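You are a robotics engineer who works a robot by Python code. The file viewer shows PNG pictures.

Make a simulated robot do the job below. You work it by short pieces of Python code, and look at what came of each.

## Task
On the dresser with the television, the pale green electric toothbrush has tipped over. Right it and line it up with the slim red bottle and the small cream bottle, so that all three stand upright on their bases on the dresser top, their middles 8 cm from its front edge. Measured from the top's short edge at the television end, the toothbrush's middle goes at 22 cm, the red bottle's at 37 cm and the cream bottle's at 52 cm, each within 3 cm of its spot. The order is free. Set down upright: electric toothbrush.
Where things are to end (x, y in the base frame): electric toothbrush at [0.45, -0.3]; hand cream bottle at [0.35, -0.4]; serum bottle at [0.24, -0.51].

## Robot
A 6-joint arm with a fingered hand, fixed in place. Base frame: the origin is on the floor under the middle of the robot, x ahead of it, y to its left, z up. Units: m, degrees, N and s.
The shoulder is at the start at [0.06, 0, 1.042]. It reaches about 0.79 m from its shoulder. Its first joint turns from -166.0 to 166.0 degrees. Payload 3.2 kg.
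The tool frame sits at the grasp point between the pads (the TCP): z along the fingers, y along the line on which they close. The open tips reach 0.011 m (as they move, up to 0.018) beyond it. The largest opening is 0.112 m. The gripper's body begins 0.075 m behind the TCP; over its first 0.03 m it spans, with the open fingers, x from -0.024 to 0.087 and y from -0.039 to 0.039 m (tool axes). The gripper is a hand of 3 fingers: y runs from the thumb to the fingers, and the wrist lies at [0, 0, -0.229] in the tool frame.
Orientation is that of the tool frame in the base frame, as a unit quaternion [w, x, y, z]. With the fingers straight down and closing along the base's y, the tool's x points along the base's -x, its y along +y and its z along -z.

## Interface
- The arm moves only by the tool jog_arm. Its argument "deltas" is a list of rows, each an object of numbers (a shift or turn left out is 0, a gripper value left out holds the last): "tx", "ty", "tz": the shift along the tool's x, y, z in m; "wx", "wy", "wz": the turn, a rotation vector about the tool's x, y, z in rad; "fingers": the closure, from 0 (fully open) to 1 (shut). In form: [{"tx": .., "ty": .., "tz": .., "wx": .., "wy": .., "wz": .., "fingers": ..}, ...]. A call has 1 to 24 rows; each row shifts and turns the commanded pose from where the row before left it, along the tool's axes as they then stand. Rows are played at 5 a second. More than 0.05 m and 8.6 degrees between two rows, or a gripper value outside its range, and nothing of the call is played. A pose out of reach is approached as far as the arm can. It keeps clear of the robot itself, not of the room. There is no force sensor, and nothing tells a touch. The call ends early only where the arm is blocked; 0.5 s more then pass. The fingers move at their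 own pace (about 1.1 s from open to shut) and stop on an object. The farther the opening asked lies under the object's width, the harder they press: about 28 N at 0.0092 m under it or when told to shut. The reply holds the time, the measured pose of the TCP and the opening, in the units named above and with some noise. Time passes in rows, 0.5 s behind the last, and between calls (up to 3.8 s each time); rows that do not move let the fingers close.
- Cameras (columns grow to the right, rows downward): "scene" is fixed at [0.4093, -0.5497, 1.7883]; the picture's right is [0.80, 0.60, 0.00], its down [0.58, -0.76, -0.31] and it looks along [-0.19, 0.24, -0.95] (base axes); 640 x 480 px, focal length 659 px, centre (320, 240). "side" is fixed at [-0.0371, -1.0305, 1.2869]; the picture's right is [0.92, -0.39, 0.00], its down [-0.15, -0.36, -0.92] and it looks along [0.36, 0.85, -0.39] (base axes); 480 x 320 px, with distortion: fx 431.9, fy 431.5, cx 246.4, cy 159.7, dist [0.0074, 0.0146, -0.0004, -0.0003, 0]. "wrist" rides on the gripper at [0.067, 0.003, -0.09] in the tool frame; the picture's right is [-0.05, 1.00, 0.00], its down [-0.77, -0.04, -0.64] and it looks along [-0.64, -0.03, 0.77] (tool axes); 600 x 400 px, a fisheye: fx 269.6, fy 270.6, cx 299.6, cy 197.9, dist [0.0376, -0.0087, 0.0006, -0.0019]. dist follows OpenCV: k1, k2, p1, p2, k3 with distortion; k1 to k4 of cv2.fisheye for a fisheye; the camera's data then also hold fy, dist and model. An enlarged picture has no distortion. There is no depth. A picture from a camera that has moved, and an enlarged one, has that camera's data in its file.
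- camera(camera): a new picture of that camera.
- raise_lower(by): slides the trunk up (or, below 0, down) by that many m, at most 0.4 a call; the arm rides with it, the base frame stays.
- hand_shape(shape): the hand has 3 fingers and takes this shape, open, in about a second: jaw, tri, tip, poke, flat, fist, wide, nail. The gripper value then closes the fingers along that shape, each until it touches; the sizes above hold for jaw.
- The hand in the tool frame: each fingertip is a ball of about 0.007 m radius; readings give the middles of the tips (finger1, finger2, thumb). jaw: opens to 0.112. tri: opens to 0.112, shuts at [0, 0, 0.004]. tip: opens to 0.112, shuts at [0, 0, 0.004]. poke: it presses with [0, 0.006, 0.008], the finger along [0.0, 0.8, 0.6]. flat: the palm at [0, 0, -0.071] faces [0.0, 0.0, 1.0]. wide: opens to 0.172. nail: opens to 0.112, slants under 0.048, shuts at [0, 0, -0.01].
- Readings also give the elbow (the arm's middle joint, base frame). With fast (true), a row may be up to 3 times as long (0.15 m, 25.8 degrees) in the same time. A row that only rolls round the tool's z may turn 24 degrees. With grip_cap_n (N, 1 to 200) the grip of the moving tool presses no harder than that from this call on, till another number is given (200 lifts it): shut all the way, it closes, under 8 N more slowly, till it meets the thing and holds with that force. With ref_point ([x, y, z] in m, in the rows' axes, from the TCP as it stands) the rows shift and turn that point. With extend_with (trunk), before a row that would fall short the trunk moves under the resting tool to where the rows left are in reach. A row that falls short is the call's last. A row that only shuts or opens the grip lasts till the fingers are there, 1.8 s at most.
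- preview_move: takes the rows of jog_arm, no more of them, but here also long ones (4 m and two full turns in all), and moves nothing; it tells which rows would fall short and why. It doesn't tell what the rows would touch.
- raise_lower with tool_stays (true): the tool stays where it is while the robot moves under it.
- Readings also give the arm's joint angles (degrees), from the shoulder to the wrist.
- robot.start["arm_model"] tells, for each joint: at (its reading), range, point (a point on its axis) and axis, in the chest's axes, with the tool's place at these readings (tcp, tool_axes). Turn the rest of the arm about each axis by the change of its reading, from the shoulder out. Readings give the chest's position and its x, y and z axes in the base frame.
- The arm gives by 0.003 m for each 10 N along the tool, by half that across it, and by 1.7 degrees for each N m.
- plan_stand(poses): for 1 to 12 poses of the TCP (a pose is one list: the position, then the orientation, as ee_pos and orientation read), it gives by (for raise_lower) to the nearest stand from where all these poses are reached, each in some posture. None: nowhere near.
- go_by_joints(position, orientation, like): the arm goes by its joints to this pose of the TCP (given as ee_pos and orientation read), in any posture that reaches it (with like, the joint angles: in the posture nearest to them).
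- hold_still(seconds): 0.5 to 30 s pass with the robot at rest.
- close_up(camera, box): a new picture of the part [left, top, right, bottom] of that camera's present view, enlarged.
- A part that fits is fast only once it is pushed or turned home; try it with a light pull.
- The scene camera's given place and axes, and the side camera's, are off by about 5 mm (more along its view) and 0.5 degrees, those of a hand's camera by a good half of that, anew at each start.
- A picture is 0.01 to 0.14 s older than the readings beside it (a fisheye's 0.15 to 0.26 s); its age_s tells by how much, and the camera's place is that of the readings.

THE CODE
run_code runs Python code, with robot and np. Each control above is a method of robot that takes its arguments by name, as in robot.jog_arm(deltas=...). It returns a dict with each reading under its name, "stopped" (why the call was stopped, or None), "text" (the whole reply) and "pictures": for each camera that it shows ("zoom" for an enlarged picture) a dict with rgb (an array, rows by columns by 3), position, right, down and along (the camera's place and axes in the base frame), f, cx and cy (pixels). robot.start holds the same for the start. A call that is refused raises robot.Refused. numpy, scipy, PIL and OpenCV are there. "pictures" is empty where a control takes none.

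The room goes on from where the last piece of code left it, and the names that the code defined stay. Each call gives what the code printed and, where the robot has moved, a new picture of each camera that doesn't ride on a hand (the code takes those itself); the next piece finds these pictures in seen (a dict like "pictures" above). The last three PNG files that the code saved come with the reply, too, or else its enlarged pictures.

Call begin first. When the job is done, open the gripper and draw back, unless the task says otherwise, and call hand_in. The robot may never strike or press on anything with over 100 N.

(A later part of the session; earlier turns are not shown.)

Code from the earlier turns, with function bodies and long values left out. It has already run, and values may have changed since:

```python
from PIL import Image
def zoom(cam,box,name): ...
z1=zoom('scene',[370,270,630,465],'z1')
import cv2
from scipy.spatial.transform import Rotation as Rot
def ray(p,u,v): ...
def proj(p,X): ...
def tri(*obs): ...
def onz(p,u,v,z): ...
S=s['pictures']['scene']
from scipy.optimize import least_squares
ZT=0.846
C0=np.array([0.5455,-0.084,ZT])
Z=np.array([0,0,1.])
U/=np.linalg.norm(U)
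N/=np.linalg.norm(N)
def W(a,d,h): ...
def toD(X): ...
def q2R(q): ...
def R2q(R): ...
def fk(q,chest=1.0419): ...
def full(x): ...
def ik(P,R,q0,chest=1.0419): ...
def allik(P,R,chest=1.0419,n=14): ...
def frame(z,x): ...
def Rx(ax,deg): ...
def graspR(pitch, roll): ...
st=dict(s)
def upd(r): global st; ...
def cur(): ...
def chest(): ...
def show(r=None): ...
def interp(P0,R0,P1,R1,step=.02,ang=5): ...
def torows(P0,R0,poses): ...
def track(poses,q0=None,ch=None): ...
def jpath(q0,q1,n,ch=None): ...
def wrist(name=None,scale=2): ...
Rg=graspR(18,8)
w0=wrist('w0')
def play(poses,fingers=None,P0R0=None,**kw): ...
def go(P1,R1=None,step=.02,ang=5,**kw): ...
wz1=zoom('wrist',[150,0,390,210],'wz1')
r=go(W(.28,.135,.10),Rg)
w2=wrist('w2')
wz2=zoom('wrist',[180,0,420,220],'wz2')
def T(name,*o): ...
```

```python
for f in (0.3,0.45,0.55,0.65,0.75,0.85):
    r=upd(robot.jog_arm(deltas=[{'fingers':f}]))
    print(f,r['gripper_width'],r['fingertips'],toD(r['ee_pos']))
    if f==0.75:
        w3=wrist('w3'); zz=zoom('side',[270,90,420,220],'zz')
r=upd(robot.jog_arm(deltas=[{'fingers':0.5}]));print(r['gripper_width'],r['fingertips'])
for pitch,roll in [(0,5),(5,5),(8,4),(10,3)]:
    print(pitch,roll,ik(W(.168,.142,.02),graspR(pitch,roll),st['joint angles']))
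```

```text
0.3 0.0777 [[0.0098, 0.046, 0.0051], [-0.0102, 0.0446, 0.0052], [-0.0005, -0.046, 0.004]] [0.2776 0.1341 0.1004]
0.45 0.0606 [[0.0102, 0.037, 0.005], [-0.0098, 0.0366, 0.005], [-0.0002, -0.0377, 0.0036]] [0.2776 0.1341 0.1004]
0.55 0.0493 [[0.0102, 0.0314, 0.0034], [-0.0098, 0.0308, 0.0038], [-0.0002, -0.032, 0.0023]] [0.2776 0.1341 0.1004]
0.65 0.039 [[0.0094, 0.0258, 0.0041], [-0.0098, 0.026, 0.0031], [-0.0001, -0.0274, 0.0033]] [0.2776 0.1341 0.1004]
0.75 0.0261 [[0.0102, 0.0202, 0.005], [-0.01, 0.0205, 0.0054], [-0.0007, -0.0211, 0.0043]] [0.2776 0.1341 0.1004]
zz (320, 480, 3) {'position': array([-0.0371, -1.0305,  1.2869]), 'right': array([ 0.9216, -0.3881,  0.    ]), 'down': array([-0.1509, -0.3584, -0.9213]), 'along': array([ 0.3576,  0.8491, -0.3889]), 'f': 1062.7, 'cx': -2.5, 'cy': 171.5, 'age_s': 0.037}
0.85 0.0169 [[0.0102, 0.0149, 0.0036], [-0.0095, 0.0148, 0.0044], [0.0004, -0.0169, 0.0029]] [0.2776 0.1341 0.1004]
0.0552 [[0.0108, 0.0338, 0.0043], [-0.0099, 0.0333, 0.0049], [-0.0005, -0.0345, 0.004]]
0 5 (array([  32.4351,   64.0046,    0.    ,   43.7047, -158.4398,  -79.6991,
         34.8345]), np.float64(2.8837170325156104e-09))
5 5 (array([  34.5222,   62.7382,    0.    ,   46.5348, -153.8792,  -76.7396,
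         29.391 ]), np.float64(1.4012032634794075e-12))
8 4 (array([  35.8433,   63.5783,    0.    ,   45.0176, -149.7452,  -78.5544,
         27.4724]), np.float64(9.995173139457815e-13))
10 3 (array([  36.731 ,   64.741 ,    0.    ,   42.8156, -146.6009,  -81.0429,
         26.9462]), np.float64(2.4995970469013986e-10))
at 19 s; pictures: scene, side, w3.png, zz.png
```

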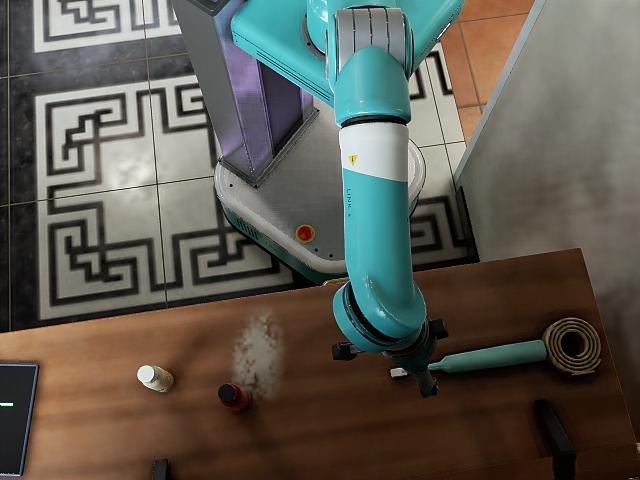

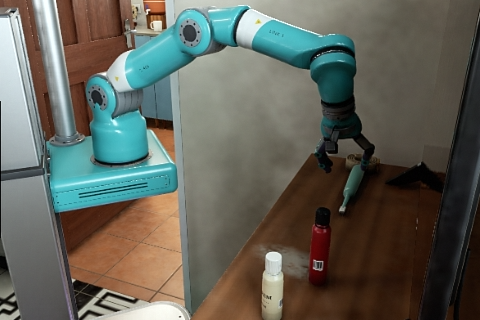

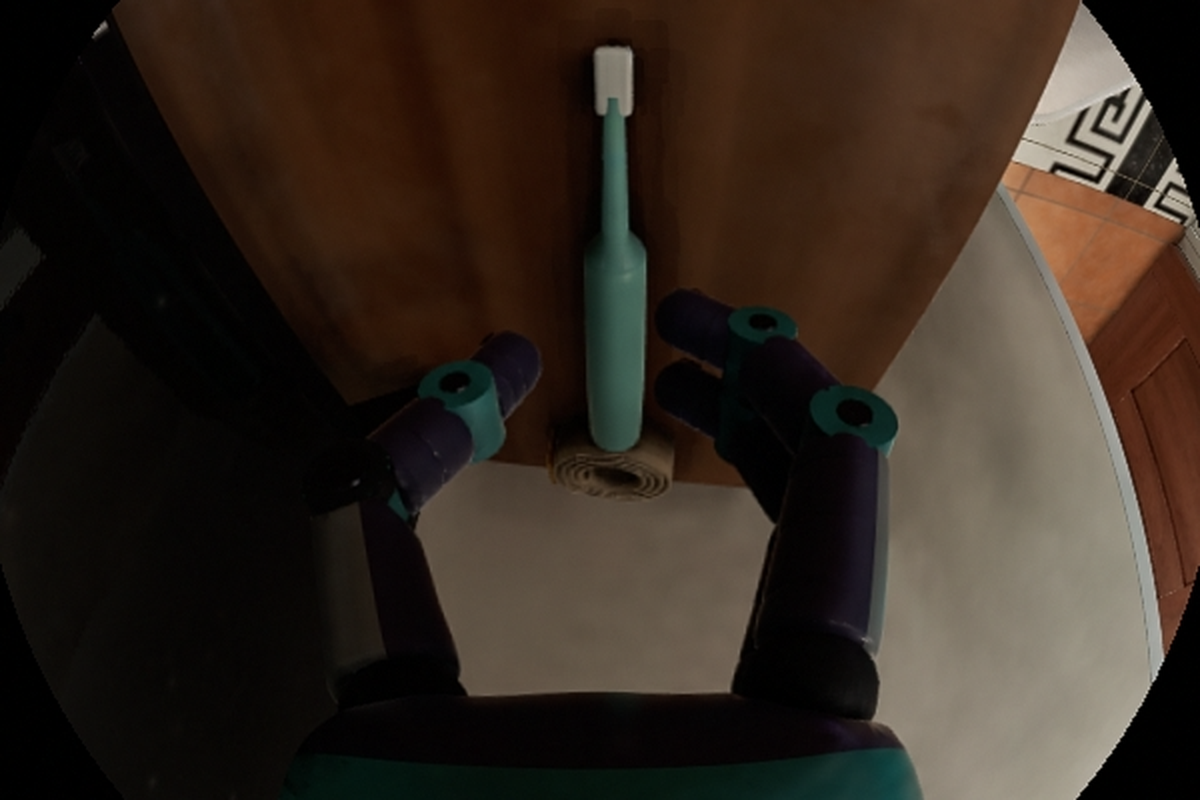

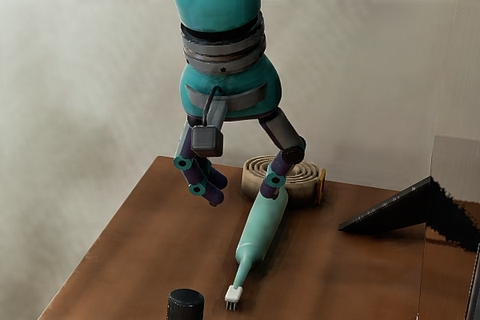

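```python
Rg=graspR(4,5)
r=go(W(.172,.138,.065),Rg,step=.012,ang=3)
upd(robot.hold_still(seconds=.5));show()
w4=wrist('w4')
wz4=zoom('wrist',[180,0,420,240],'wz4')
sz4=zoom('side',[290,110,410,225],'sz4')
```

```text
err mm [-1.0486  0.2059  0.4   ] deg 0.17
t 21.9 stopped None D [0.171  0.1382 0.0654] z [-0.0718  0.0866 -0.9937] x [ 0.9974  0.0043 -0.0717] w 0.0549 q [34.5, 58.9, 0.0, 44.4, -152.3, -84.3, 33.2] chest 1.0419
t 22.4 stopped None D [0.171  0.1384 0.0655] z [-0.071   0.0884 -0.9935] x [ 0.9975  0.0043 -0.0709] w 0.0549 q [34.5, 58.9, 0.0, 44.5, -152.2, -84.2, 33.1] chest 1.0419
wz4 (600, 600, 3) {'position': array([ 0.4654, -0.3509,  0.9953]), 'right': array([-0.6792,  0.7291, -0.0845]), 'down': array([0.4879, 0.5345, 0.6901]), 'along': array([ 0.5483,  0.4275, -0.7187]), 'f': 519.5, 'cx': 298.6, 'cy': 503.0, 'age_s': 0.183}
sz4 (320, 480, 3) {'position': array([-0.0371, -1.0305,  1.2869]), 'right': array([ 0.9216, -0.3881,  0.    ]), 'down': array([-0.1509, -0.3584, -0.9213]), 'along': array([ 0.3576,  0.8491, -0.3889]), 'f': 1200.8, 'cx': -47.9, 'cy': 138.1, 'age_s': 0.042}
at 22 s; pictures: scene, side, w4.png, wz4.png, sz4.png
```

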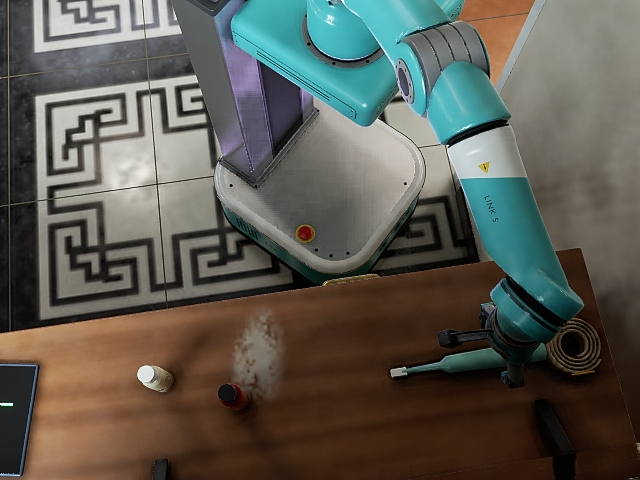

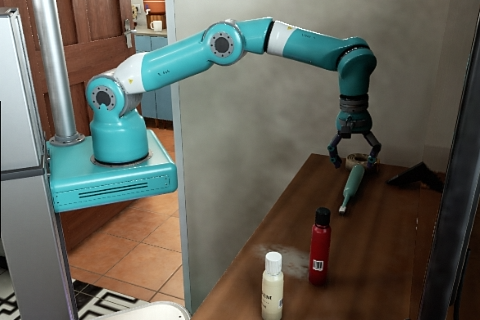

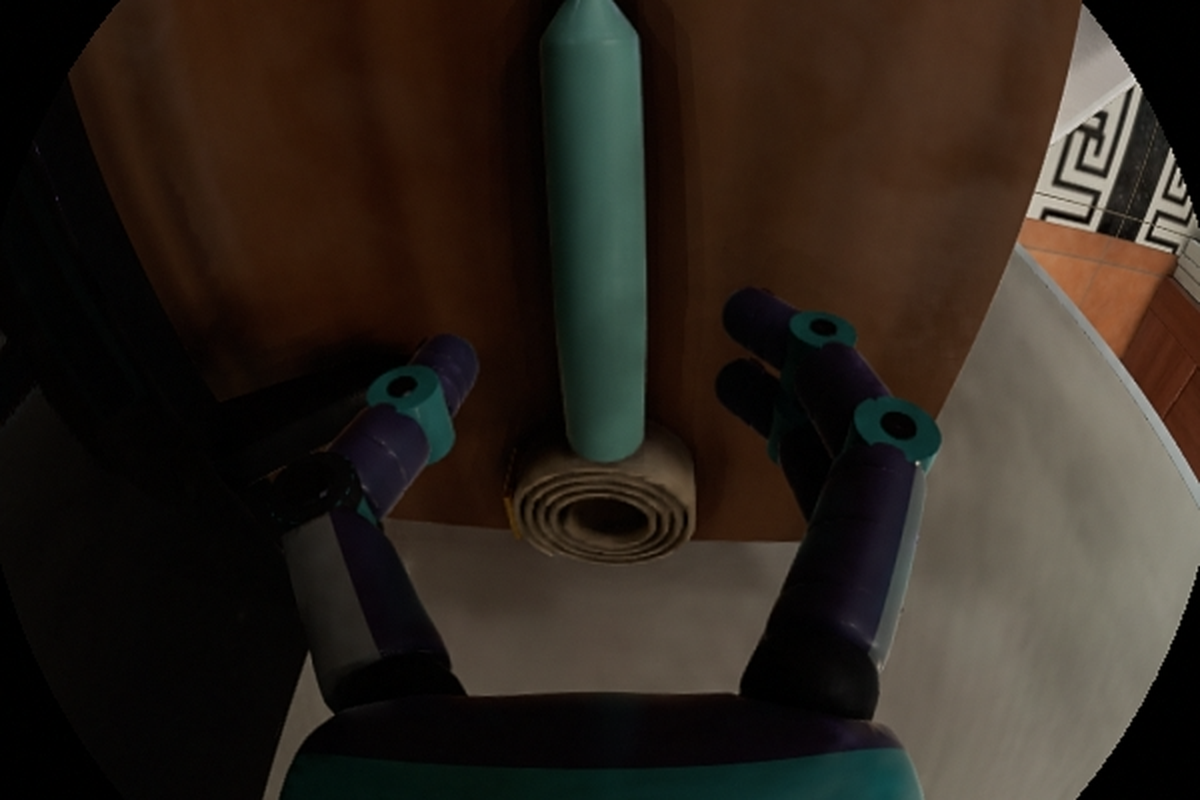

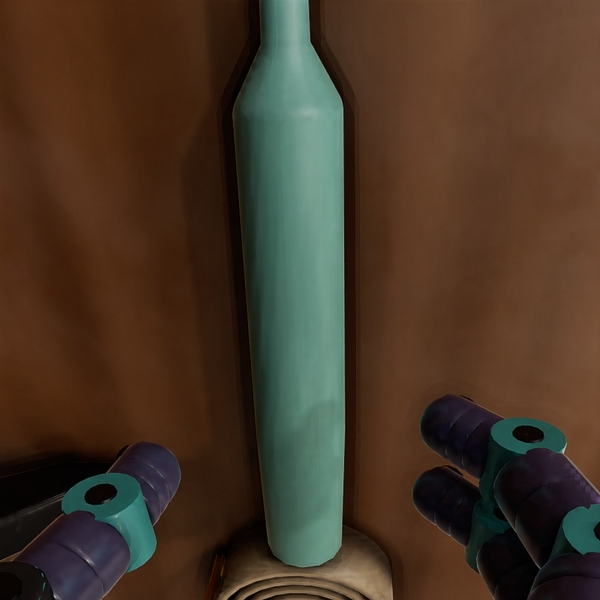

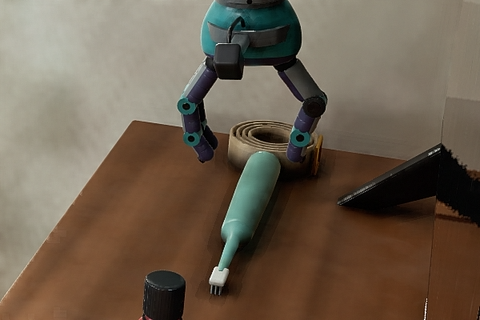

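```python
def gmask(p):
    a=p['rgb'].astype(float); g=cv2.GaussianBlur(a,(0,0),.7)
    return (g[...,1]-g[...,0])/(g.sum(2)+15)
def edges_rows(p,rows,xc,thr=0.0,maxw=90):
    m=gmask(p);out=[]
    for v in rows:
        u0=int(xc(v))
        if m[v,u0]<thr: continue
        for sg in (-1,1):
            u=u0
            while abs(u-u0)<maxw and m[v,u+sg]>thr: u+=sg
            if abs(u-u0)>=maxw: continue
            f=(m[v,u]-thr)/(m[v,u]-m[v,u+sg]); out.append((u+sg*f,v))
    return out
E={}
E['wz1']=(wz1,edges_rows(wz1,range(325,455,8),lambda v:272+(v-311)*35/146))
E['wz2']=(wz2,edges_rows(wz2,range(410,540,8),lambda v:315))
E['wz4']=(wz4,edges_rows(wz4,range(130,510,20),lambda v:290+(v-110)*15/420))
E['w0']=(w0,edges_rows(w0,range(140,176,3),lambda v:170+(v-140)*20/38,maxw=15))
def res(x,E):
    A=W(.10,x[0],x[1]);B=W(.23,x[2],x[3]);ax=(B-A)/np.linalg.norm(B-A);out=[]
    for k,(p,pts) in E.items():
        for u,v in pts:
            o,d=ray(p,u,v);n=np.cross(d,ax);nn=np.linalg.norm(n);n/=nn
            dist=abs((o-A)@n); sx=np.cross(o-A,d)@(-n)/nn*1
            sx=np.linalg.lstsq(np.c_[ax,-d],o-A,rcond=None)[0][0]/.13
            out.append((dist-(x[4]+x[5]*sx+x[6]*sx*sx))*1000)
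    return np.array(out)
o=least_squares(res,[.142,.015,.142,.013,.015,-.003,0],args=(E,),loss='soft_l1',f_scale=.3)
print(o.x,np.std(o.fun),len(o.fun))
i=0
for k,(p,pts) in E.items(): print(k,o.fun[i:i+len(pts)].round(1));i+=len(pts)
P,R=cur()
for t in st['fingertips']: print('tip px',proj(wz4,P+R@np.array(t)))
T('belt hole',(wz1,316,509),(w2,614/2,477/2),(w4,604/2,512/2))
T('shoulder L',(wz2,284,392),(wz4,233,110));T('shoulder R',(wz2,346,392),(wz4,343,108))
print('base end',[toD(onz(wz4,u,v,ZT+.013)) for u,v in [(267,540),(342,540)]],toD(onz(wz4,305,566,ZT+.027)))
```

```text
[ 0.1444  0.0127  0.1431  0.0103  0.0146  0.0008 -0.0036] 0.7302539594394459 130
wz1 [ 0.2  0.2  0.2  0.1  0.1 -0.1  0.2 -0.2  0.  -0.1  0.1 -0.2  0.2 -0.2
  0.2 -0.1  0.2 -0.1  0.3 -0.2  0.3 -0.2  0.3 -0.3  0.4 -0.1  0.4 -0.2
  0.3 -0.4  0.3 -0.5  0.5 -0.5]
wz2 [-0.9  0.6 -1.1  0.5 -1.   0.4 -1.1  0.4 -1.1  0.4 -1.1  0.3 -1.2  0.3
 -1.3  0.2 -1.3  0.3 -1.2  0.3 -1.2  0.3 -1.2  0.3 -1.2  0.4 -1.2  0.5
 -1.2  0.3 -1.3  0.4 -1.3  0.3]
wz4 [ 0.1 -0.3  0.1 -0.4  0.1 -0.5 -0.1 -0.5 -0.  -0.6 -0.  -0.7 -0.  -0.8
 -0.1 -0.8 -0.2 -0.8 -0.1 -0.9 -0.  -0.8 -0.1 -0.8 -0.1 -0.9  0.1 -0.8
  0.1 -0.8  0.  -0.7  0.2 -0.9 -0.  -0.9 -0.  -1. ]
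w0 [-0.2  1.5  0.5  1.4  0.5  1.6  0.4  1.4  0.6  1.5  0.3  1.7  0.2  1.9
  0.1  1.5  0.   1.4  0.2  1.3  0.1  1.7  0.8  1.2]
tip px [462.6898 430.0915]
tip px [446.442  504.2142]
tip px [152.1354 485.7958]
belt hole [0.0583 0.1448 0.0251] [1.6215 1.3393 2.9098]
shoulder L [0.2328 0.1535 0.0191] [0.4387 0.4387]
shoulder R [0.2319 0.1308 0.0161] [0.8632 0.8632]
base end [array([0.0959, 0.1603, 0.013 ]), array([0.0972, 0.1308, 0.013 ])] [0.0977 0.1441 0.027 ]
at 22 s; pictures: none, as the robot has not moved
```

```python
r=go(W(.168,.1418,.03),Rg,step=.008)
r=go(W(.168,.1418,.014),Rg,step=.004)
upd(robot.hold_still(seconds=.5));show();print(st['fingertips'])
w5=wrist('w5')
sz5=zoom('side',[310,130,400,220],'sz5')
```

```text
err mm [-1.224   1.4125 -1.1   ] deg 0.17
t 23.8 stopped None D [0.1668 0.1432 0.0289] z [-0.0718  0.0866 -0.9937] x [ 0.9974  0.0043 -0.0717] w 0.0549 q [34.2, 62.7, 0.0, 44.6, -154.0, -79.3, 31.3] chest 1.0419
err mm [ 0.3028 -0.7296  5.5   ] deg 0.21
t 25.0 stopped None D [0.1683 0.1411 0.0195] z [-0.0708  0.084  -0.994 ] x [ 0.9975  0.0041 -0.0707] w 0.0544 q [34.3, 63.0, 0.0, 46.4, -154.8, -77.0, 30.3] chest 1.0421
t 25.5 stopped None D [0.1684 0.141  0.02  ] z [-0.0715  0.0822 -0.994 ] x [ 0.9974  0.0023 -0.0715] w 0.0544 q [34.3, 63.1, 0.0, 46.1, -154.7, -77.4, 30.5] chest 1.042
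[[0.0102, 0.0329, 0.0036], [-0.0099, 0.0333, 0.0049], [-0.0005, -0.0345, 0.004]]
sz5 (320, 480, 3) {'position': array([-0.0371, -1.0305,  1.2869]), 'right': array([ 0.9216, -0.3881,  0.    ]), 'down': array([-0.1509, -0.3584, -0.9213]), 'along': array([ 0.3576,  0.8491, -0.3889]), 'f': 1534.2, 'cx': -145.7, 'cy': 105.6, 'age_s': 0.021}
at 25 s; pictures: scene, side, w5.png, sz5.png
```

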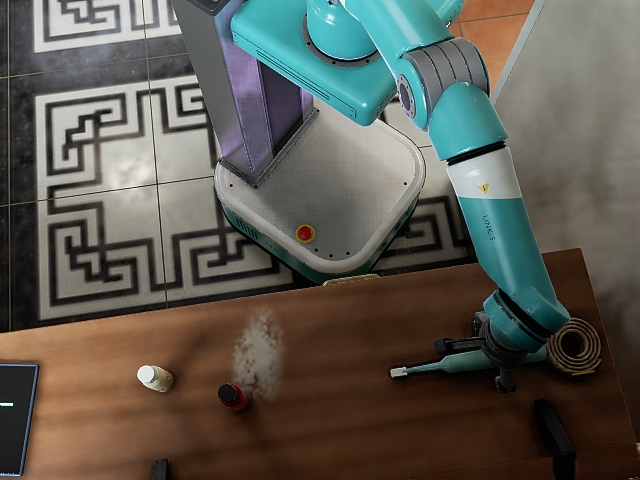

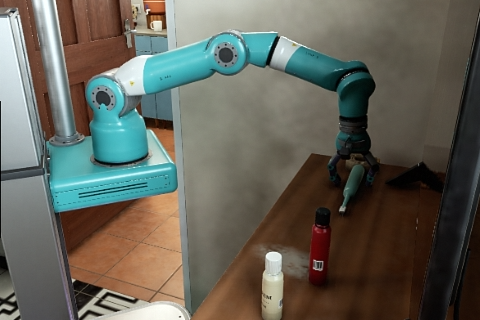

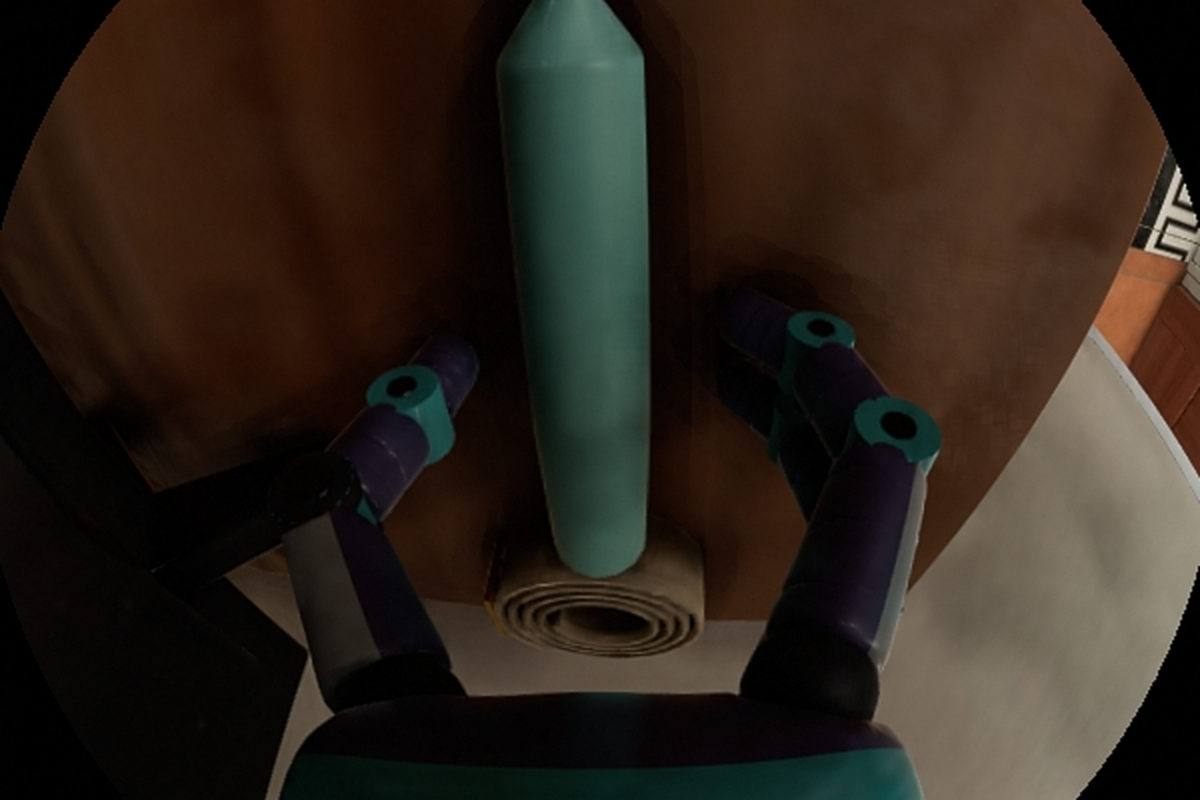

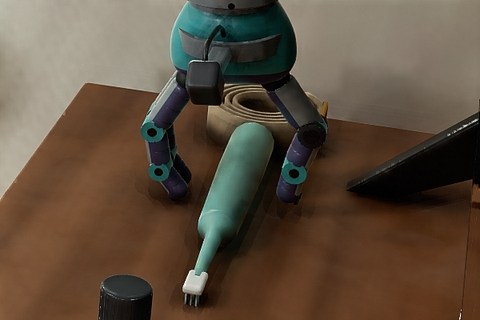

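```python
print(r['text'])
def nudge(da=0,dd=0,dh=0,n=1,**kw):
    P,R=cur();t=R.T@(U*da+N*dd+Z*dh)/n
    r=upd(robot.jog_arm(deltas=[dict(tx=float(t[0]),ty=float(t[1]),tz=float(t[2]))]*n+[{}],**kw));show();return r
for i in range(3):
    nudge(dh=.003); print(st['fingertips'])
```

```text
t: 25.0
ee_pos: [0.5292, -0.303, 0.8655]
orientation: [0.049, -0.389, 0.92, -0.025]
gripper_width: 0.0544
shape: jaw
fingertips: [[0.0103, 0.033, 0.0032], [-0.0099, 0.0333, 0.0049], [-0.0005, -0.0345, 0.004]]
joint angles: [34.3, 63.0, 0.0, 46.4, -154.8, -77.0, 30.3]
elbow: [0.2901, -0.1571, 1.1476]
joints allow a turn about the tool's z of: [140.0, -200.0]
trunk travel left (down, up): [-0.525, 0.065]
chest position: [-0.0001, 0.0003, 1.0421]
chest axes: [[1.0, 0.0004, 0.0005], [-0.0004, 1.0, -0.0006], [-0.0005, 0.0006, 1.0]]
t 26.4 stopped None D [0.1704 0.1411 0.0195] z [-0.0707  0.0842 -0.9939] x [ 0.9975  0.0005 -0.0709] w 0.0547 q [34.4, 62.8, 0.0, 46.3, -154.7, -77.2, 30.4] chest 1.0419
[[0.0107, 0.0337, 0.0051], [-0.0099, 0.0333, 0.0049], [-0.0005, -0.0345, 0.004]]
t 27.3 stopped None D [0.1712 0.1424 0.0202] z [-0.0718  0.0866 -0.9937] x [ 0.9974  0.0043 -0.0717] w 0.0576 q [34.4, 62.6, 0.0, 46.7, -154.8, -76.9, 30.1] chest 1.0419
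[[0.0107, 0.0373, 0.005], [-0.0099, 0.0333, 0.0049], [-0.0005, -0.0345, 0.004]]
t 27.8 stopped None D [0.1711 0.1411 0.0218] z [-0.0718  0.0866 -0.9937] x [ 0.9974  0.0043 -0.0717] w 0.0566 q [34.4, 62.2, 0.0, 47.0, -154.8, -76.9, 30.0] chest 1.0419
[[0.0102, 0.0373, 0.0051], [-0.0099, 0.0333, 0.0049], [-0.0005, -0.0345, 0.004]]
at 28 s; pictures: scene, side
```

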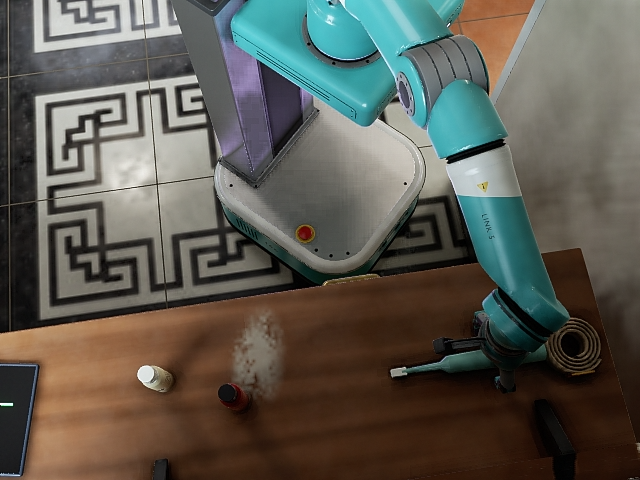

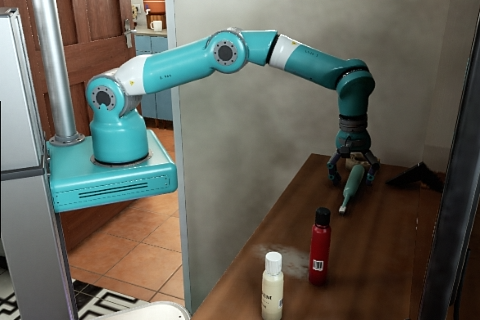

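```python
ZT=0.850; C0[2]=ZT
nudge(dd=.0012,dh=-.0005)
r=upd(robot.jog_arm(deltas=[{'fingers':0.62}]));print(r['gripper_width'],r['fingertips'])
r=upd(robot.jog_arm(deltas=[{'fingers':1.0},{},{}],grip_cap_n=18));show();print(r['fingertips'])
w6=wrist('w6')
sz6=zoom('side',[310,130,400,220],'sz6')
```

```text
t 28.3 stopped None D [0.1705 0.1407 0.0181] z [-0.0718  0.0866 -0.9937] x [ 0.9974  0.0043 -0.0717] w 0.0558 q [34.5, 62.5, 0.0, 46.4, -154.6, -77.3, 30.2] chest 1.0419
0.0418 [[0.0097, 0.0268, 0.0046], [-0.0098, 0.0267, 0.0042], [0.0, -0.0281, 0.0034]]
t 31.1 stopped None D [0.1704 0.1409 0.0181] z [-0.0729  0.0892 -0.9933] x [ 0.9973  0.0044 -0.0728] w 0.0228 q [34.5, 62.5, 0.0, 46.4, -154.7, -77.2, 30.1] chest 1.0419
[[0.0103, 0.0176, 0.0044], [-0.0095, 0.0178, 0.0043], [0.0001, -0.0176, 0.0036]]
sz6 (320, 480, 3) {'position': array([-0.0371, -1.0305,  1.2869]), 'right': array([ 0.9216, -0.3881,  0.    ]), 'down': array([-0.1509, -0.3584, -0.9213]), 'along': array([ 0.3576,  0.8491, -0.3889]), 'f': 1534.2, 'cx': -145.7, 'cy': 105.6, 'age_s': 0.05}
at 31 s; pictures: scene, side, w6.png, sz6.png
```

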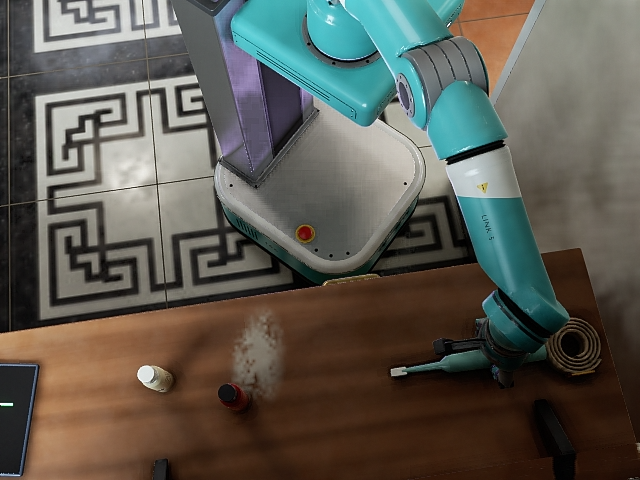

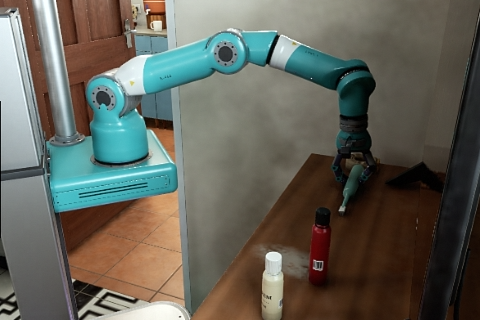

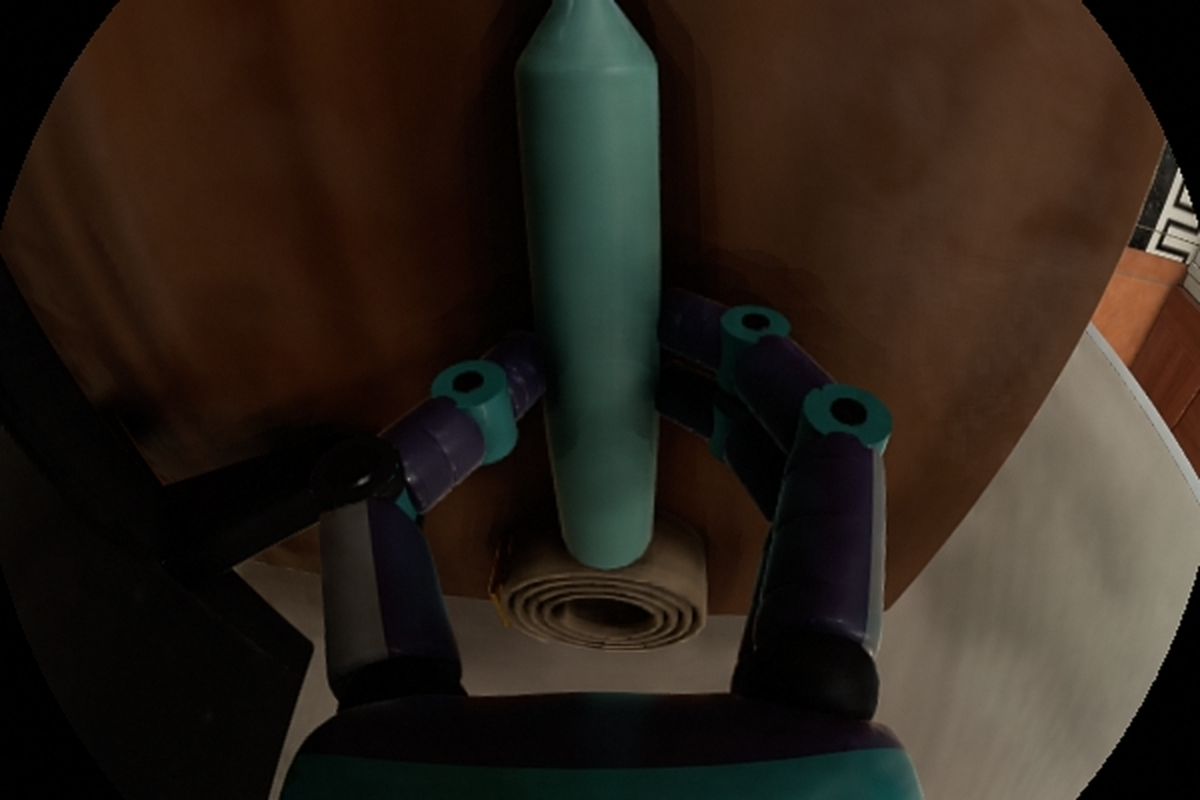

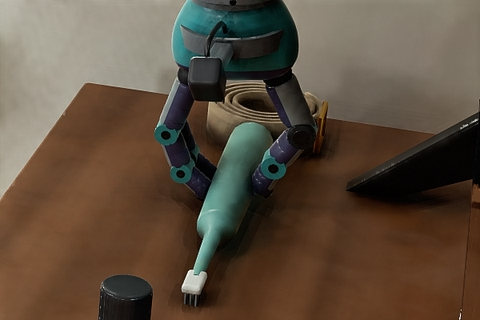

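```python
P6,R6=cur()
nudge(da=.008,dh=.006,n=3)
nudge(da=.012,dd=-.005,dh=.04,n=6)
upd(robot.hold_still(seconds=.5));show();print(st['fingertips'])
w7=wrist('w7')
sz7=zoom('side',[290,110,410,220],'sz7')
```

```text
t 32.3 stopped None D [0.1772 0.142  0.0248] z [-0.0736  0.0874 -0.9934] x [ 0.9973  0.0025 -0.0736] w 0.0227 q [35.2, 61.8, 0.0, 46.6, -154.3, -78.0, 29.7] chest 1.0419
t 34.0 stopped None D [0.1902 0.1375 0.0655] z [-0.0744  0.0855 -0.9936] x [ 0.9972  0.0043 -0.0743] w 0.0227 q [36.4, 57.3, 0.0, 46.9, -152.4, -83.3, 30.6] chest 1.0419
t 34.5 stopped None D [0.1902 0.1375 0.0655] z [-0.0718  0.0867 -0.9936] x [ 0.9974  0.0024 -0.0718] w 0.0227 q [36.4, 57.4, 0.0, 46.8, -152.4, -83.3, 30.7] chest 1.0419
[[0.0103, 0.0176, 0.0044], [-0.0095, 0.0178, 0.0043], [0.0001, -0.0176, 0.0036]]
sz7 (320, 480, 3) {'position': array([-0.0371, -1.0305,  1.2869]), 'right': array([ 0.9216, -0.3881,  0.    ]), 'down': array([-0.1509, -0.3584, -0.9213]), 'along': array([ 0.3576,  0.8491, -0.3889]), 'f': 1256.2, 'cx': -61.2, 'cy': 144.5, 'age_s': 0.041}
at 35 s; pictures: scene, side, w7.png, sz7.png
```

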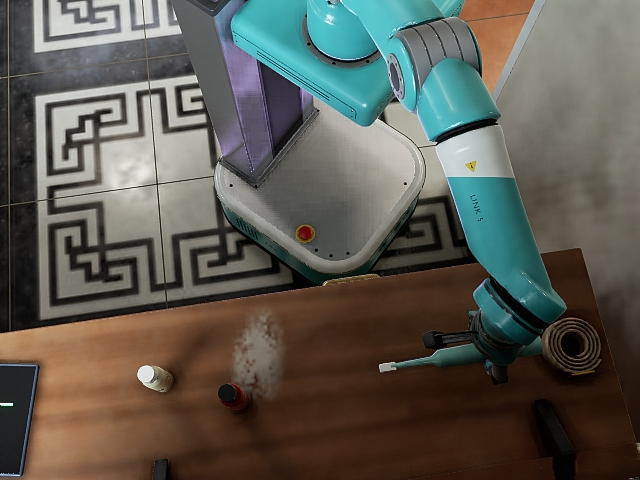

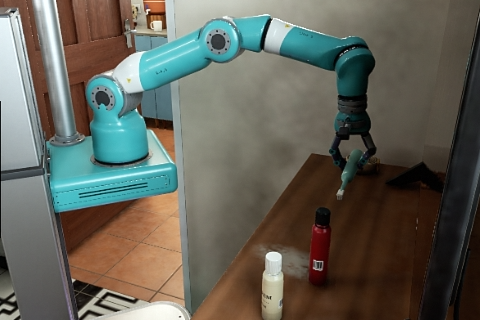

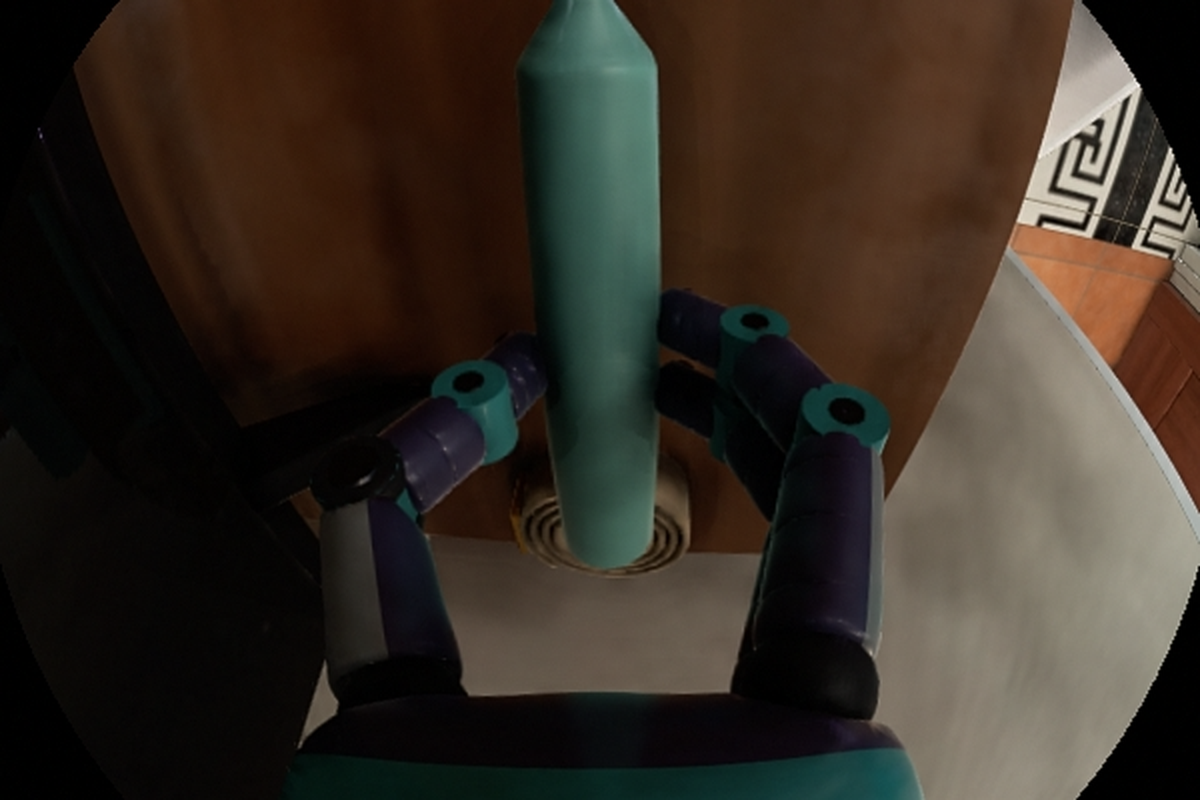

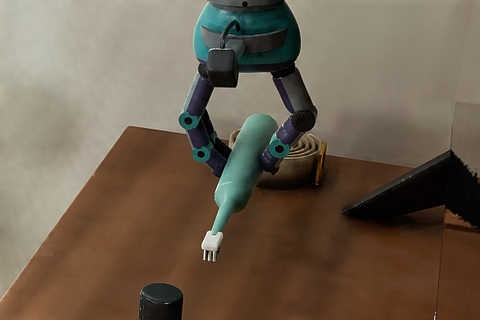

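```python
axT=R6.T@(U-0.015*Z); axT/=np.linalg.norm(axT)
baseT=R6.T@(W(.096,.1415,.015)-P6)
print('axis in tool',axT,'base in tool',baseT)
def placeR(axT,yaw):
    # yaw>0: fingers point toward +U
    h=N*np.cos(np.radians(yaw))+U*np.sin(np.radians(yaw))
    A=frame(axT,[0,0,1]);B=frame(Z,h)
    return B@A.T
for ch in (1.042,0.95,0.88):
    for yaw in (-30,-15,0,15):
        R=placeR(axT,yaw);P=W(.22,.08,0)-R@baseT
        q,e=ik(P,R,[31,55,0,132,53,-119,132],ch)
        q2,e2=ik(P+Z*.08,R,q,ch)
        print(ch,yaw,q.round(),round(e,4),q2.round(),round(e2,4),'wrist',toD(P-R[:,2]*.229))
```

```text
axis in tool [ 0.9983 -0.0008 -0.058 ] base in tool [-0.074  -0.0002  0.0086]
1.042 -30 [  56.   52.    0.  127.   -9. -104.  123.] 0.0 [ 56.  35.   0. 132. -16. -92. 126.] 0.0 wrist [ 0.3366 -0.1216  0.0876]
1.042 -15 [  45.   51.    0.  134.   21. -112.  125.] 0.0 [ 45.  33.   0. 138.  12. -94. 121.] 0.0 wrist [ 0.2805 -0.1449  0.0876]
1.042 0 [  31.   51.    0.  134.   50. -112.  128.] 0.0 [ 31.  33.   0. 139.  41. -94. 116.] 0.0 wrist [ 0.2202 -0.1529  0.0876]
1.042 15 [  20.   52.    0.  128.   72. -105.  123.] 0.0 [ 20.  35.   0. 132.  68. -92. 109.] 0.0 wrist [ 0.1599 -0.145   0.0876]
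0.95 -30 [ 56.  33.   0. 132. -17. -90. 127.] 0.0 [ 56.  18.   0. 130. -27. -75. 134.] 0.0 wrist [ 0.3366 -0.1216  0.0876]
0.95 -15 [ 45.  30.   0. 139.  11. -91. 120.] 0.0 [ 45.  14.   0. 137.   1. -69. 118.] 0.0 wrist [ 0.2805 -0.1449  0.0876]
0.95 0 [ 31.  30.   0. 139.  40. -91. 115.] 0.0 [ 31.  14.   0. 137.  34. -69. 102.] 0.0 wrist [ 0.2202 -0.1529  0.0876]
0.95 15 [ 20.  32.   0. 133.  67. -90. 107.] 0.0 [ 20.  17.   0. 131.  66. -74.  89.] 0.0 wrist [ 0.1599 -0.145   0.0876]
0.88 -30 [ 56.  20.   0. 130. -25. -77. 133.] 0.0 [ 56.   8.   0. 124. -38. -63. 145.] 0.0 wrist [ 0.3366 -0.1216  0.0876]
0.88 -15 [ 45.  16.   0. 137.   2. -72. 118.] 0.0 [ 45.   3.   0. 131. -10. -50. 120.] 0.0 wrist [ 0.2805 -0.1449  0.0876]
0.88 0 [ 31.  16.   0. 138.  35. -71. 103.] 0.0 [ 31.   3.   0. 131.  32. -49.  89.] 0.0 wrist [ 0.2202 -0.1529  0.0876]
0.88 15 [ 20.  19.   0. 131.  66. -76.  91.] 0.0 [ 20.   7.   0. 125.  69. -61.  70.] 0.0 wrist [ 0.1599 -0.145   0.0876]
at 35 s; pictures: none, as the robot has not moved
```

```python
r=go(W(.225,.06,.19),Rg,step=.015)
r=upd(robot.raise_lower(by=-0.10,tool_stays=True));show()
Rp=placeR(axT,-10);Pp=W(.22,.08,.08)-Rp@baseT
qp,e=ik(Pp,Rp,[40,14,0,137,10,-69,112],chest());print(qp,e)
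P,R=cur();q0,e=ik(P,R,st['joint angles'],chest());print(q0,e)
for P,R,pts in jpath(q0,qp,12): print('tcp',toD(P),'base',toD(P+R@baseT),'head',toD(P+R@(baseT+axT*.225)),'wrist',toD(pts[5]))
```

```text
err mm [0.9101 0.5234 0.1   ] deg 0.63
t 37.2 stopped None D [0.2259 0.0605 0.1901] z [-0.0644  0.0894 -0.9939] x [ 0.9979  0.0148 -0.0634] w 0.0 q [39.4, 31.8, 0.0, 67.3, -150.1, -89.9, 30.1] chest 1.0419
t 39.2 stopped None D [0.2256 0.0603 0.1906] z [-0.0644  0.0894 -0.9939] x [ 0.9979  0.0148 -0.0634] w 0.0 q [39.3, 38.5, 0.0, 33.1, -130.2, -129.2, 51.7] chest 0.9426
[ 40.2654  12.1145   0.     137.1067  10.6602 -65.7829 111.6981] 2.1807684151660875e-11
[  39.3575   38.5874    0.       32.8496 -129.9791 -129.5059   51.7899] 2.8466530105748158e-12
tcp [0.2256 0.0603 0.1906] base [0.1512 0.0602 0.1868] head [0.3761 0.0625 0.1855] wrist [0.2404 0.0399 0.4179]
tcp [0.1693 0.0437 0.1811] base [0.0966 0.0504 0.196 ] head [0.3133 0.0307 0.1386] wrist [0.2407 0.0432 0.3984]
tcp [0.1178 0.0258 0.1857] base [0.0522 0.0438 0.2161] head [ 0.2445 -0.011   0.1128] wrist [0.2413 0.043  0.3774]
tcp [0.0746 0.0119 0.2022] base [0.0209 0.0442 0.2424] head [ 0.1746 -0.0549  0.1114] wrist [0.2422 0.0393 0.3554]
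tcp [0.0425 0.0056 0.2265] base [0.0041 0.0535 0.2689] head [ 0.1093 -0.0927  0.134 ] wrist [0.2434 0.0319 0.3326]
tcp [0.0234 0.0091 0.2533] base [0.0021 0.0707 0.2894] head [ 0.0544 -0.1166  0.1761] wrist [0.2448 0.021  0.3095]
tcp [0.0185 0.022  0.2766] base [0.0138 0.093  0.2987] head [ 0.0152 -0.1214  0.2304] wrist [0.2465 0.0064 0.2864]
tcp [0.0278 0.0419 0.291 ] base [0.0371 0.1158 0.2935] head [-0.0039 -0.1053  0.2868] wrist [ 0.2484 -0.0117  0.2637]
tcp [0.0501 0.0647 0.2924] base [0.0691 0.1339 0.2726] head [-0.0001 -0.0709  0.3349] wrist [ 0.2505 -0.0331  0.2417]
tcp [0.0836 0.0848 0.2784] base [0.1065 0.1424 0.2371] head [ 0.027  -0.0246  0.3651] wrist [ 0.2528 -0.0578  0.2208]
tcp [0.1255 0.0966 0.249 ] base [0.146  0.1375 0.1901] head [0.0758 0.0236 0.3711] wrist [ 0.2553 -0.0855  0.2012]
tcp [0.1724 0.0949 0.2063] base [0.1846 0.1168 0.1362] head [0.1422 0.0622 0.3503] wrist [ 0.2579 -0.116   0.1835]
tcp [0.221  0.0759 0.1544] base [0.22 0.08 0.08] head [0.22  0.08  0.305] wrist [ 0.2606 -0.149   0.1676]
at 39 s; pictures: scene, side
```

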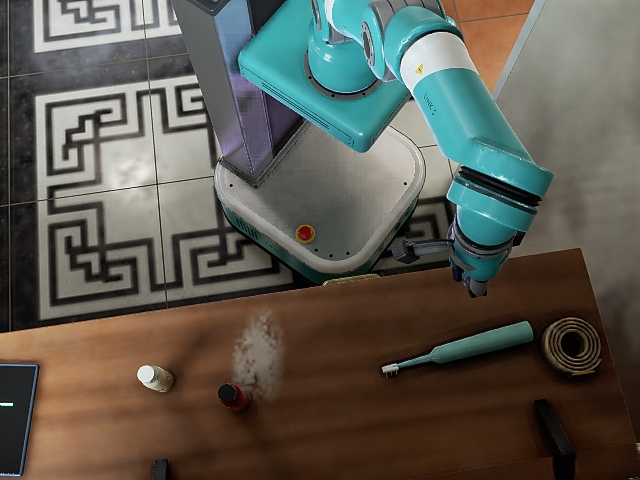

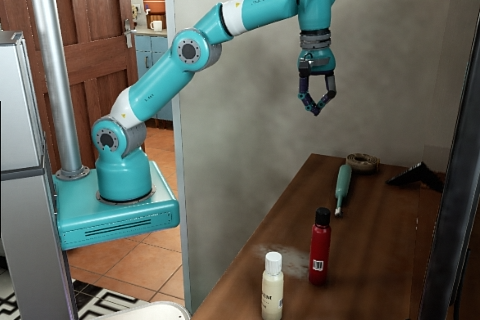

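```python
z1b=zoom('scene',[370,270,630,465],'z1b')
z3b=zoom('side',[290,130,410,230],'z3b')
# depth of the handle in the hand, from its outline in the earlier wrist pictures
def toolcam(p,P,R):
    q=dict(p);q['position']=R.T@(p['position']-P)
    for k in ('right','down','along'): q[k]=R.T@p[k]
    return q
m=gmask(z1b)
print('scene widths')
for u in range(200,420,20):
    col=gmask(z1)[150:280,u]; w=(col>0).sum(); print(u,w,end='; ')
print()
for nm,p in (('w5',w5),('w6',w6),('w7',w7)):
    pts=edges_rows(p,[45,60,90,120,240,255],lambda v:296)
    out=[]
    for i in range(0,len(pts),2):
        d1=ray(p,*pts[i])[1];d2=ray(p,*pts[i+1])[1]
        out.append(np.degrees(np.arccos(d1@d2)))
    print(nm,np.round(out,2))
```

```text
z1b (480, 640, 3) {'position': array([ 0.4093, -0.5497,  1.7883]), 'right': array([0.7962, 0.605 , 0.    ]), 'down': array([ 0.576, -0.758, -0.306]), 'along': array([-0.1851,  0.2436, -0.952 ]), 'f': 1623.1, 'cx': -123.1, 'cy': -73.8, 'age_s': 0.024}
z3b (320, 480, 3) {'position': array([-0.0371, -1.0305,  1.2869]), 'right': array([ 0.9216, -0.3881,  0.    ]), 'down': array([-0.1509, -0.3584, -0.9213]), 'along': array([ 0.3576,  0.8491, -0.3889]), 'f': 1380.2, 'cx': -91.0, 'cy': 95.0, 'age_s': 0.02}
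scene widths
200 45; 220 46; 240 47; 260 49; 280 50; 300 51; 320 53; 340 53; 360 53; 380 55; 400 53; 
w5 [14.56 14.47 14.37 14.16 10.92 10.22]
w6 [14.1  14.07 13.9  14.05 10.54  9.97]
w7 [13.86 13.85 13.75 13.56 10.64  9.9 ]
at 42 s; pictures: z1b.png, z3b.png
```

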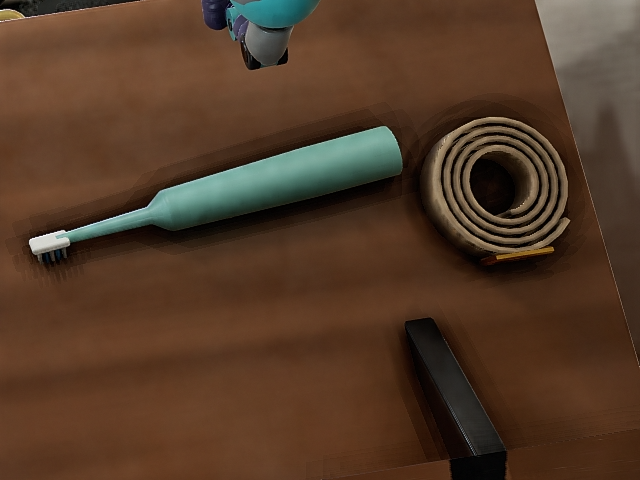

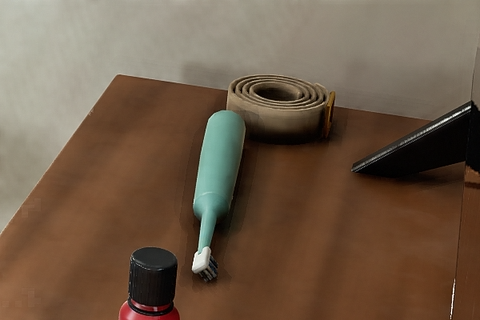

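```python
r=upd(robot.raise_lower(by=0.10,tool_stays=True));show()
r=upd(robot.jog_arm(deltas=[{'fingers':0.0},{},{}]));print(r['gripper_width'],r['fingertips'])
upd(robot.hold_still(seconds=.5))
P,R=cur()
ta=zoom('wrist',[140,140,220,220],'ta');tb=zoom('wrist',[395,130,475,210],'tb')
tips_open=np.array(st['fingertips']);Po,Ro=P,R
print(tips_open)
from PIL import ImageDraw
def ball(p,X,rad,name,gain=1.8):
    im=Image.fromarray(np.clip(p['rgb']*gain,0,255).astype('uint8'));d=ImageDraw.Draw(im)
    for x in X:
        v=x-p['position'];v/=np.linalg.norm(v);e1=np.cross(v,[0.3,0.2,1]);e1/=np.linalg.norm(e1);e2=np.cross(v,e1)
        pts=[tuple(proj(p,x+rad*(np.cos(t)*e1+np.sin(t)*e2))) for t in np.linspace(0,6.283,40)]
        d.line(pts,fill=(255,255,0));print(name,proj(p,x))
    im.save(name+'.png')
ball(ta,[P+R@tips_open[2]],.007,'ta');ball(tb,[P+R@t for t in tips_open[:2]],.007,'tb')
```

```text
t 45.7 stopped None D [0.2259 0.06   0.1879] z [-0.0652  0.0877 -0.994 ] x [ 0.9978  0.0129 -0.0643] w 0.0 q [39.3, 31.9, 0.0, 67.3, -150.1, -89.9, 30.1] chest 1.0422
0.112 [[0.0101, 0.0629, 0.0048], [-0.0102, 0.0631, 0.0052], [-0.0001, -0.0646, 0.0034]]
ta (600, 600, 3) {'position': array([ 0.3721, -0.3342,  1.1233]), 'right': array([-0.6844,  0.724 , -0.0866]), 'down': array([0.4868, 0.5421, 0.6849]), 'along': array([ 0.5428,  0.4265, -0.7235]), 'f': 1623.2, 'cx': 1092.2, 'cy': 422.7, 'age_s': 0.176}
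tb (600, 600, 3) {'position': array([ 0.3721, -0.3342,  1.1233]), 'right': array([-0.6844,  0.724 , -0.0866]), 'down': array([0.4868, 0.5421, 0.6849]), 'along': array([ 0.5428,  0.4265, -0.7235]), 'f': 1513.4, 'cx': -556.8, 'cy': 484.2, 'age_s': 0.176}
[[ 0.0101  0.0629  0.0048]
 [-0.0102  0.0631  0.0052]
 [-0.0001 -0.0646  0.0034]]
ta [214.9312 367.1231]
tb [324.0804 240.5914]
tb [243.3103 458.452 ]
at 48 s; pictures: scene, side, ta.png, tb.png
```

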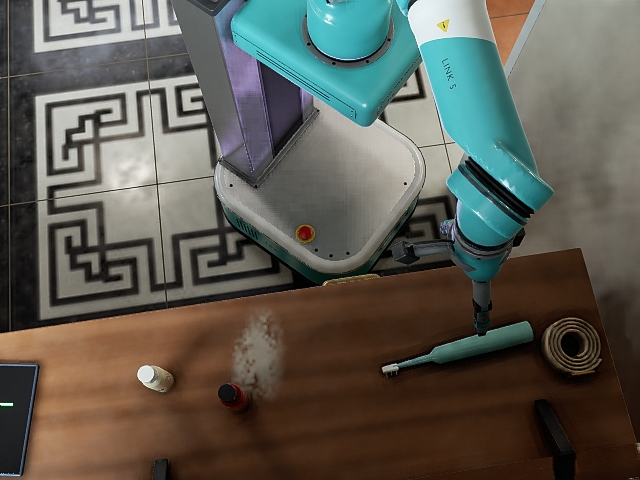

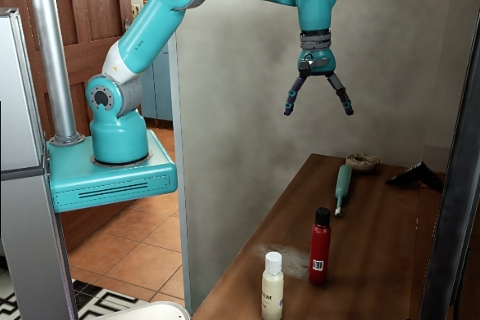

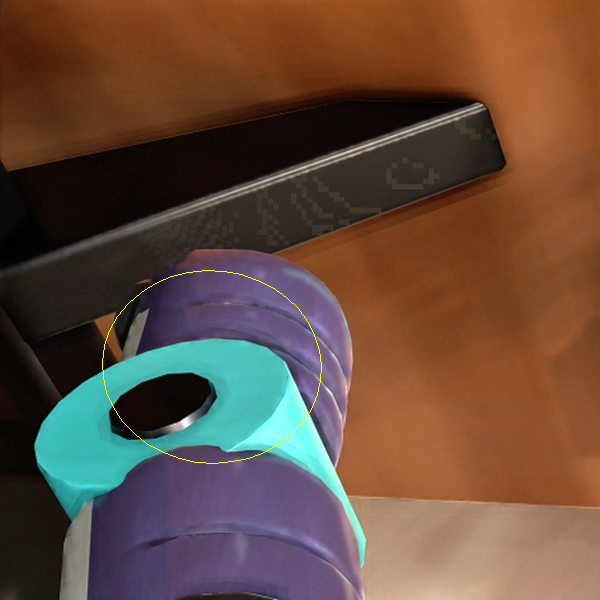

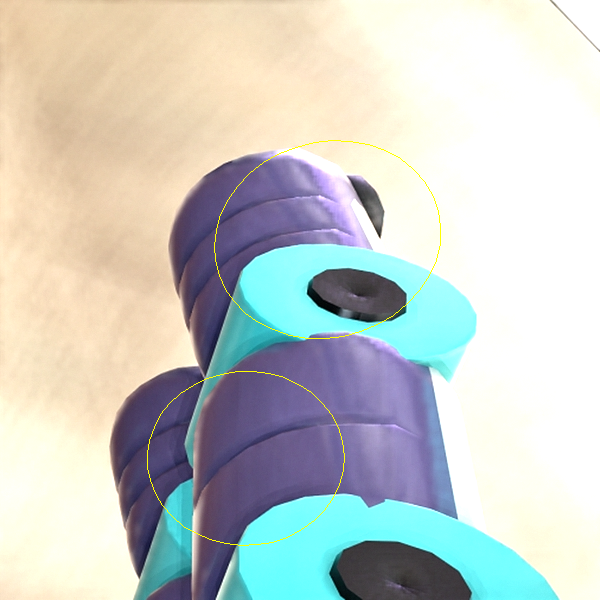

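```python
def shift(p,dl,R):
    q=dict(p);q['position']=p['position']+R@dl;return q
obs=[(ta,tips_open[2],(243,347)),(tb,tips_open[0],(275,246)),(tb,tips_open[1],(207,455))]
o=least_squares(lambda dl:np.concatenate([proj(shift(p,dl,Ro),Po+Ro@t)-uv for p,t,uv in obs]),[0,0,0]);DL=o.x;print(DL,o.fun)
def camR(p):
    A=np.c_[p['right'],p['down'],p['along']];B=Ro.T@np.c_[ta['right'],ta['down'],ta['along']]
    return A@B.T
def fix(p): return shift(p,DL,camR(p))
E2={k:(fix(p),pts) for k,(p,pts) in E.items()}
o=least_squares(res,[.142,.015,.142,.013,.015,-.003,0],args=(E2,),loss='soft_l1',f_scale=.3);print('old pose refit',o.x,np.std(o.fun))
T('foot tip',(fix(wz1),230,440),(fix(wz2),211,518))
T('corner',(fix(wz1),479,535),(fix(w2),798/2-.25,491/2-.25),(fix(w0),523/2-.25,409/2-.25))
w8=wrist();wz8=zoom('wrist',[130,0,370,200],'wz8')
for nm,p,pts in [('scene',z1b,[(161,190),(172,231),(386,126),(401,174),(30,246),(30,246)])]:
    X=[toD(onz(p,u,v,ZT+.014)) for u,v in pts];print([(X[i]+X[i+1])/2 for i in (0,2,4)])
```

```text
[ 0.0026  0.0007 -0.0045] [ 0.704  11.1298  1.8045 -5.8755 -2.792  -5.7379]
old pose refit [ 0.1434  0.0117  0.1421  0.0094  0.0146  0.0009 -0.0035] 0.7371687314871217
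foot tip [ 0.1094  0.2088 -0.0019] [0.6166 0.6166]
corner [-0.004   0.0038 -0.0058] [1.5182 1.1399 2.496 ]
wz8 (600, 600, 3) {'position': array([ 0.3721, -0.3342,  1.1233]), 'right': array([-0.6844,  0.724 , -0.0866]), 'down': array([0.4868, 0.5421, 0.6849]), 'along': array([ 0.5428,  0.4265, -0.7235]), 'f': 493.9, 'cx': 441.1, 'cy': 554.2, 'age_s': 0.176}
[array([0.2475, 0.125 , 0.014 ]), array([0.112 , 0.1105, 0.014 ]), array([0.3275, 0.1331, 0.014 ])]
at 48 s; pictures: wz8.png
```

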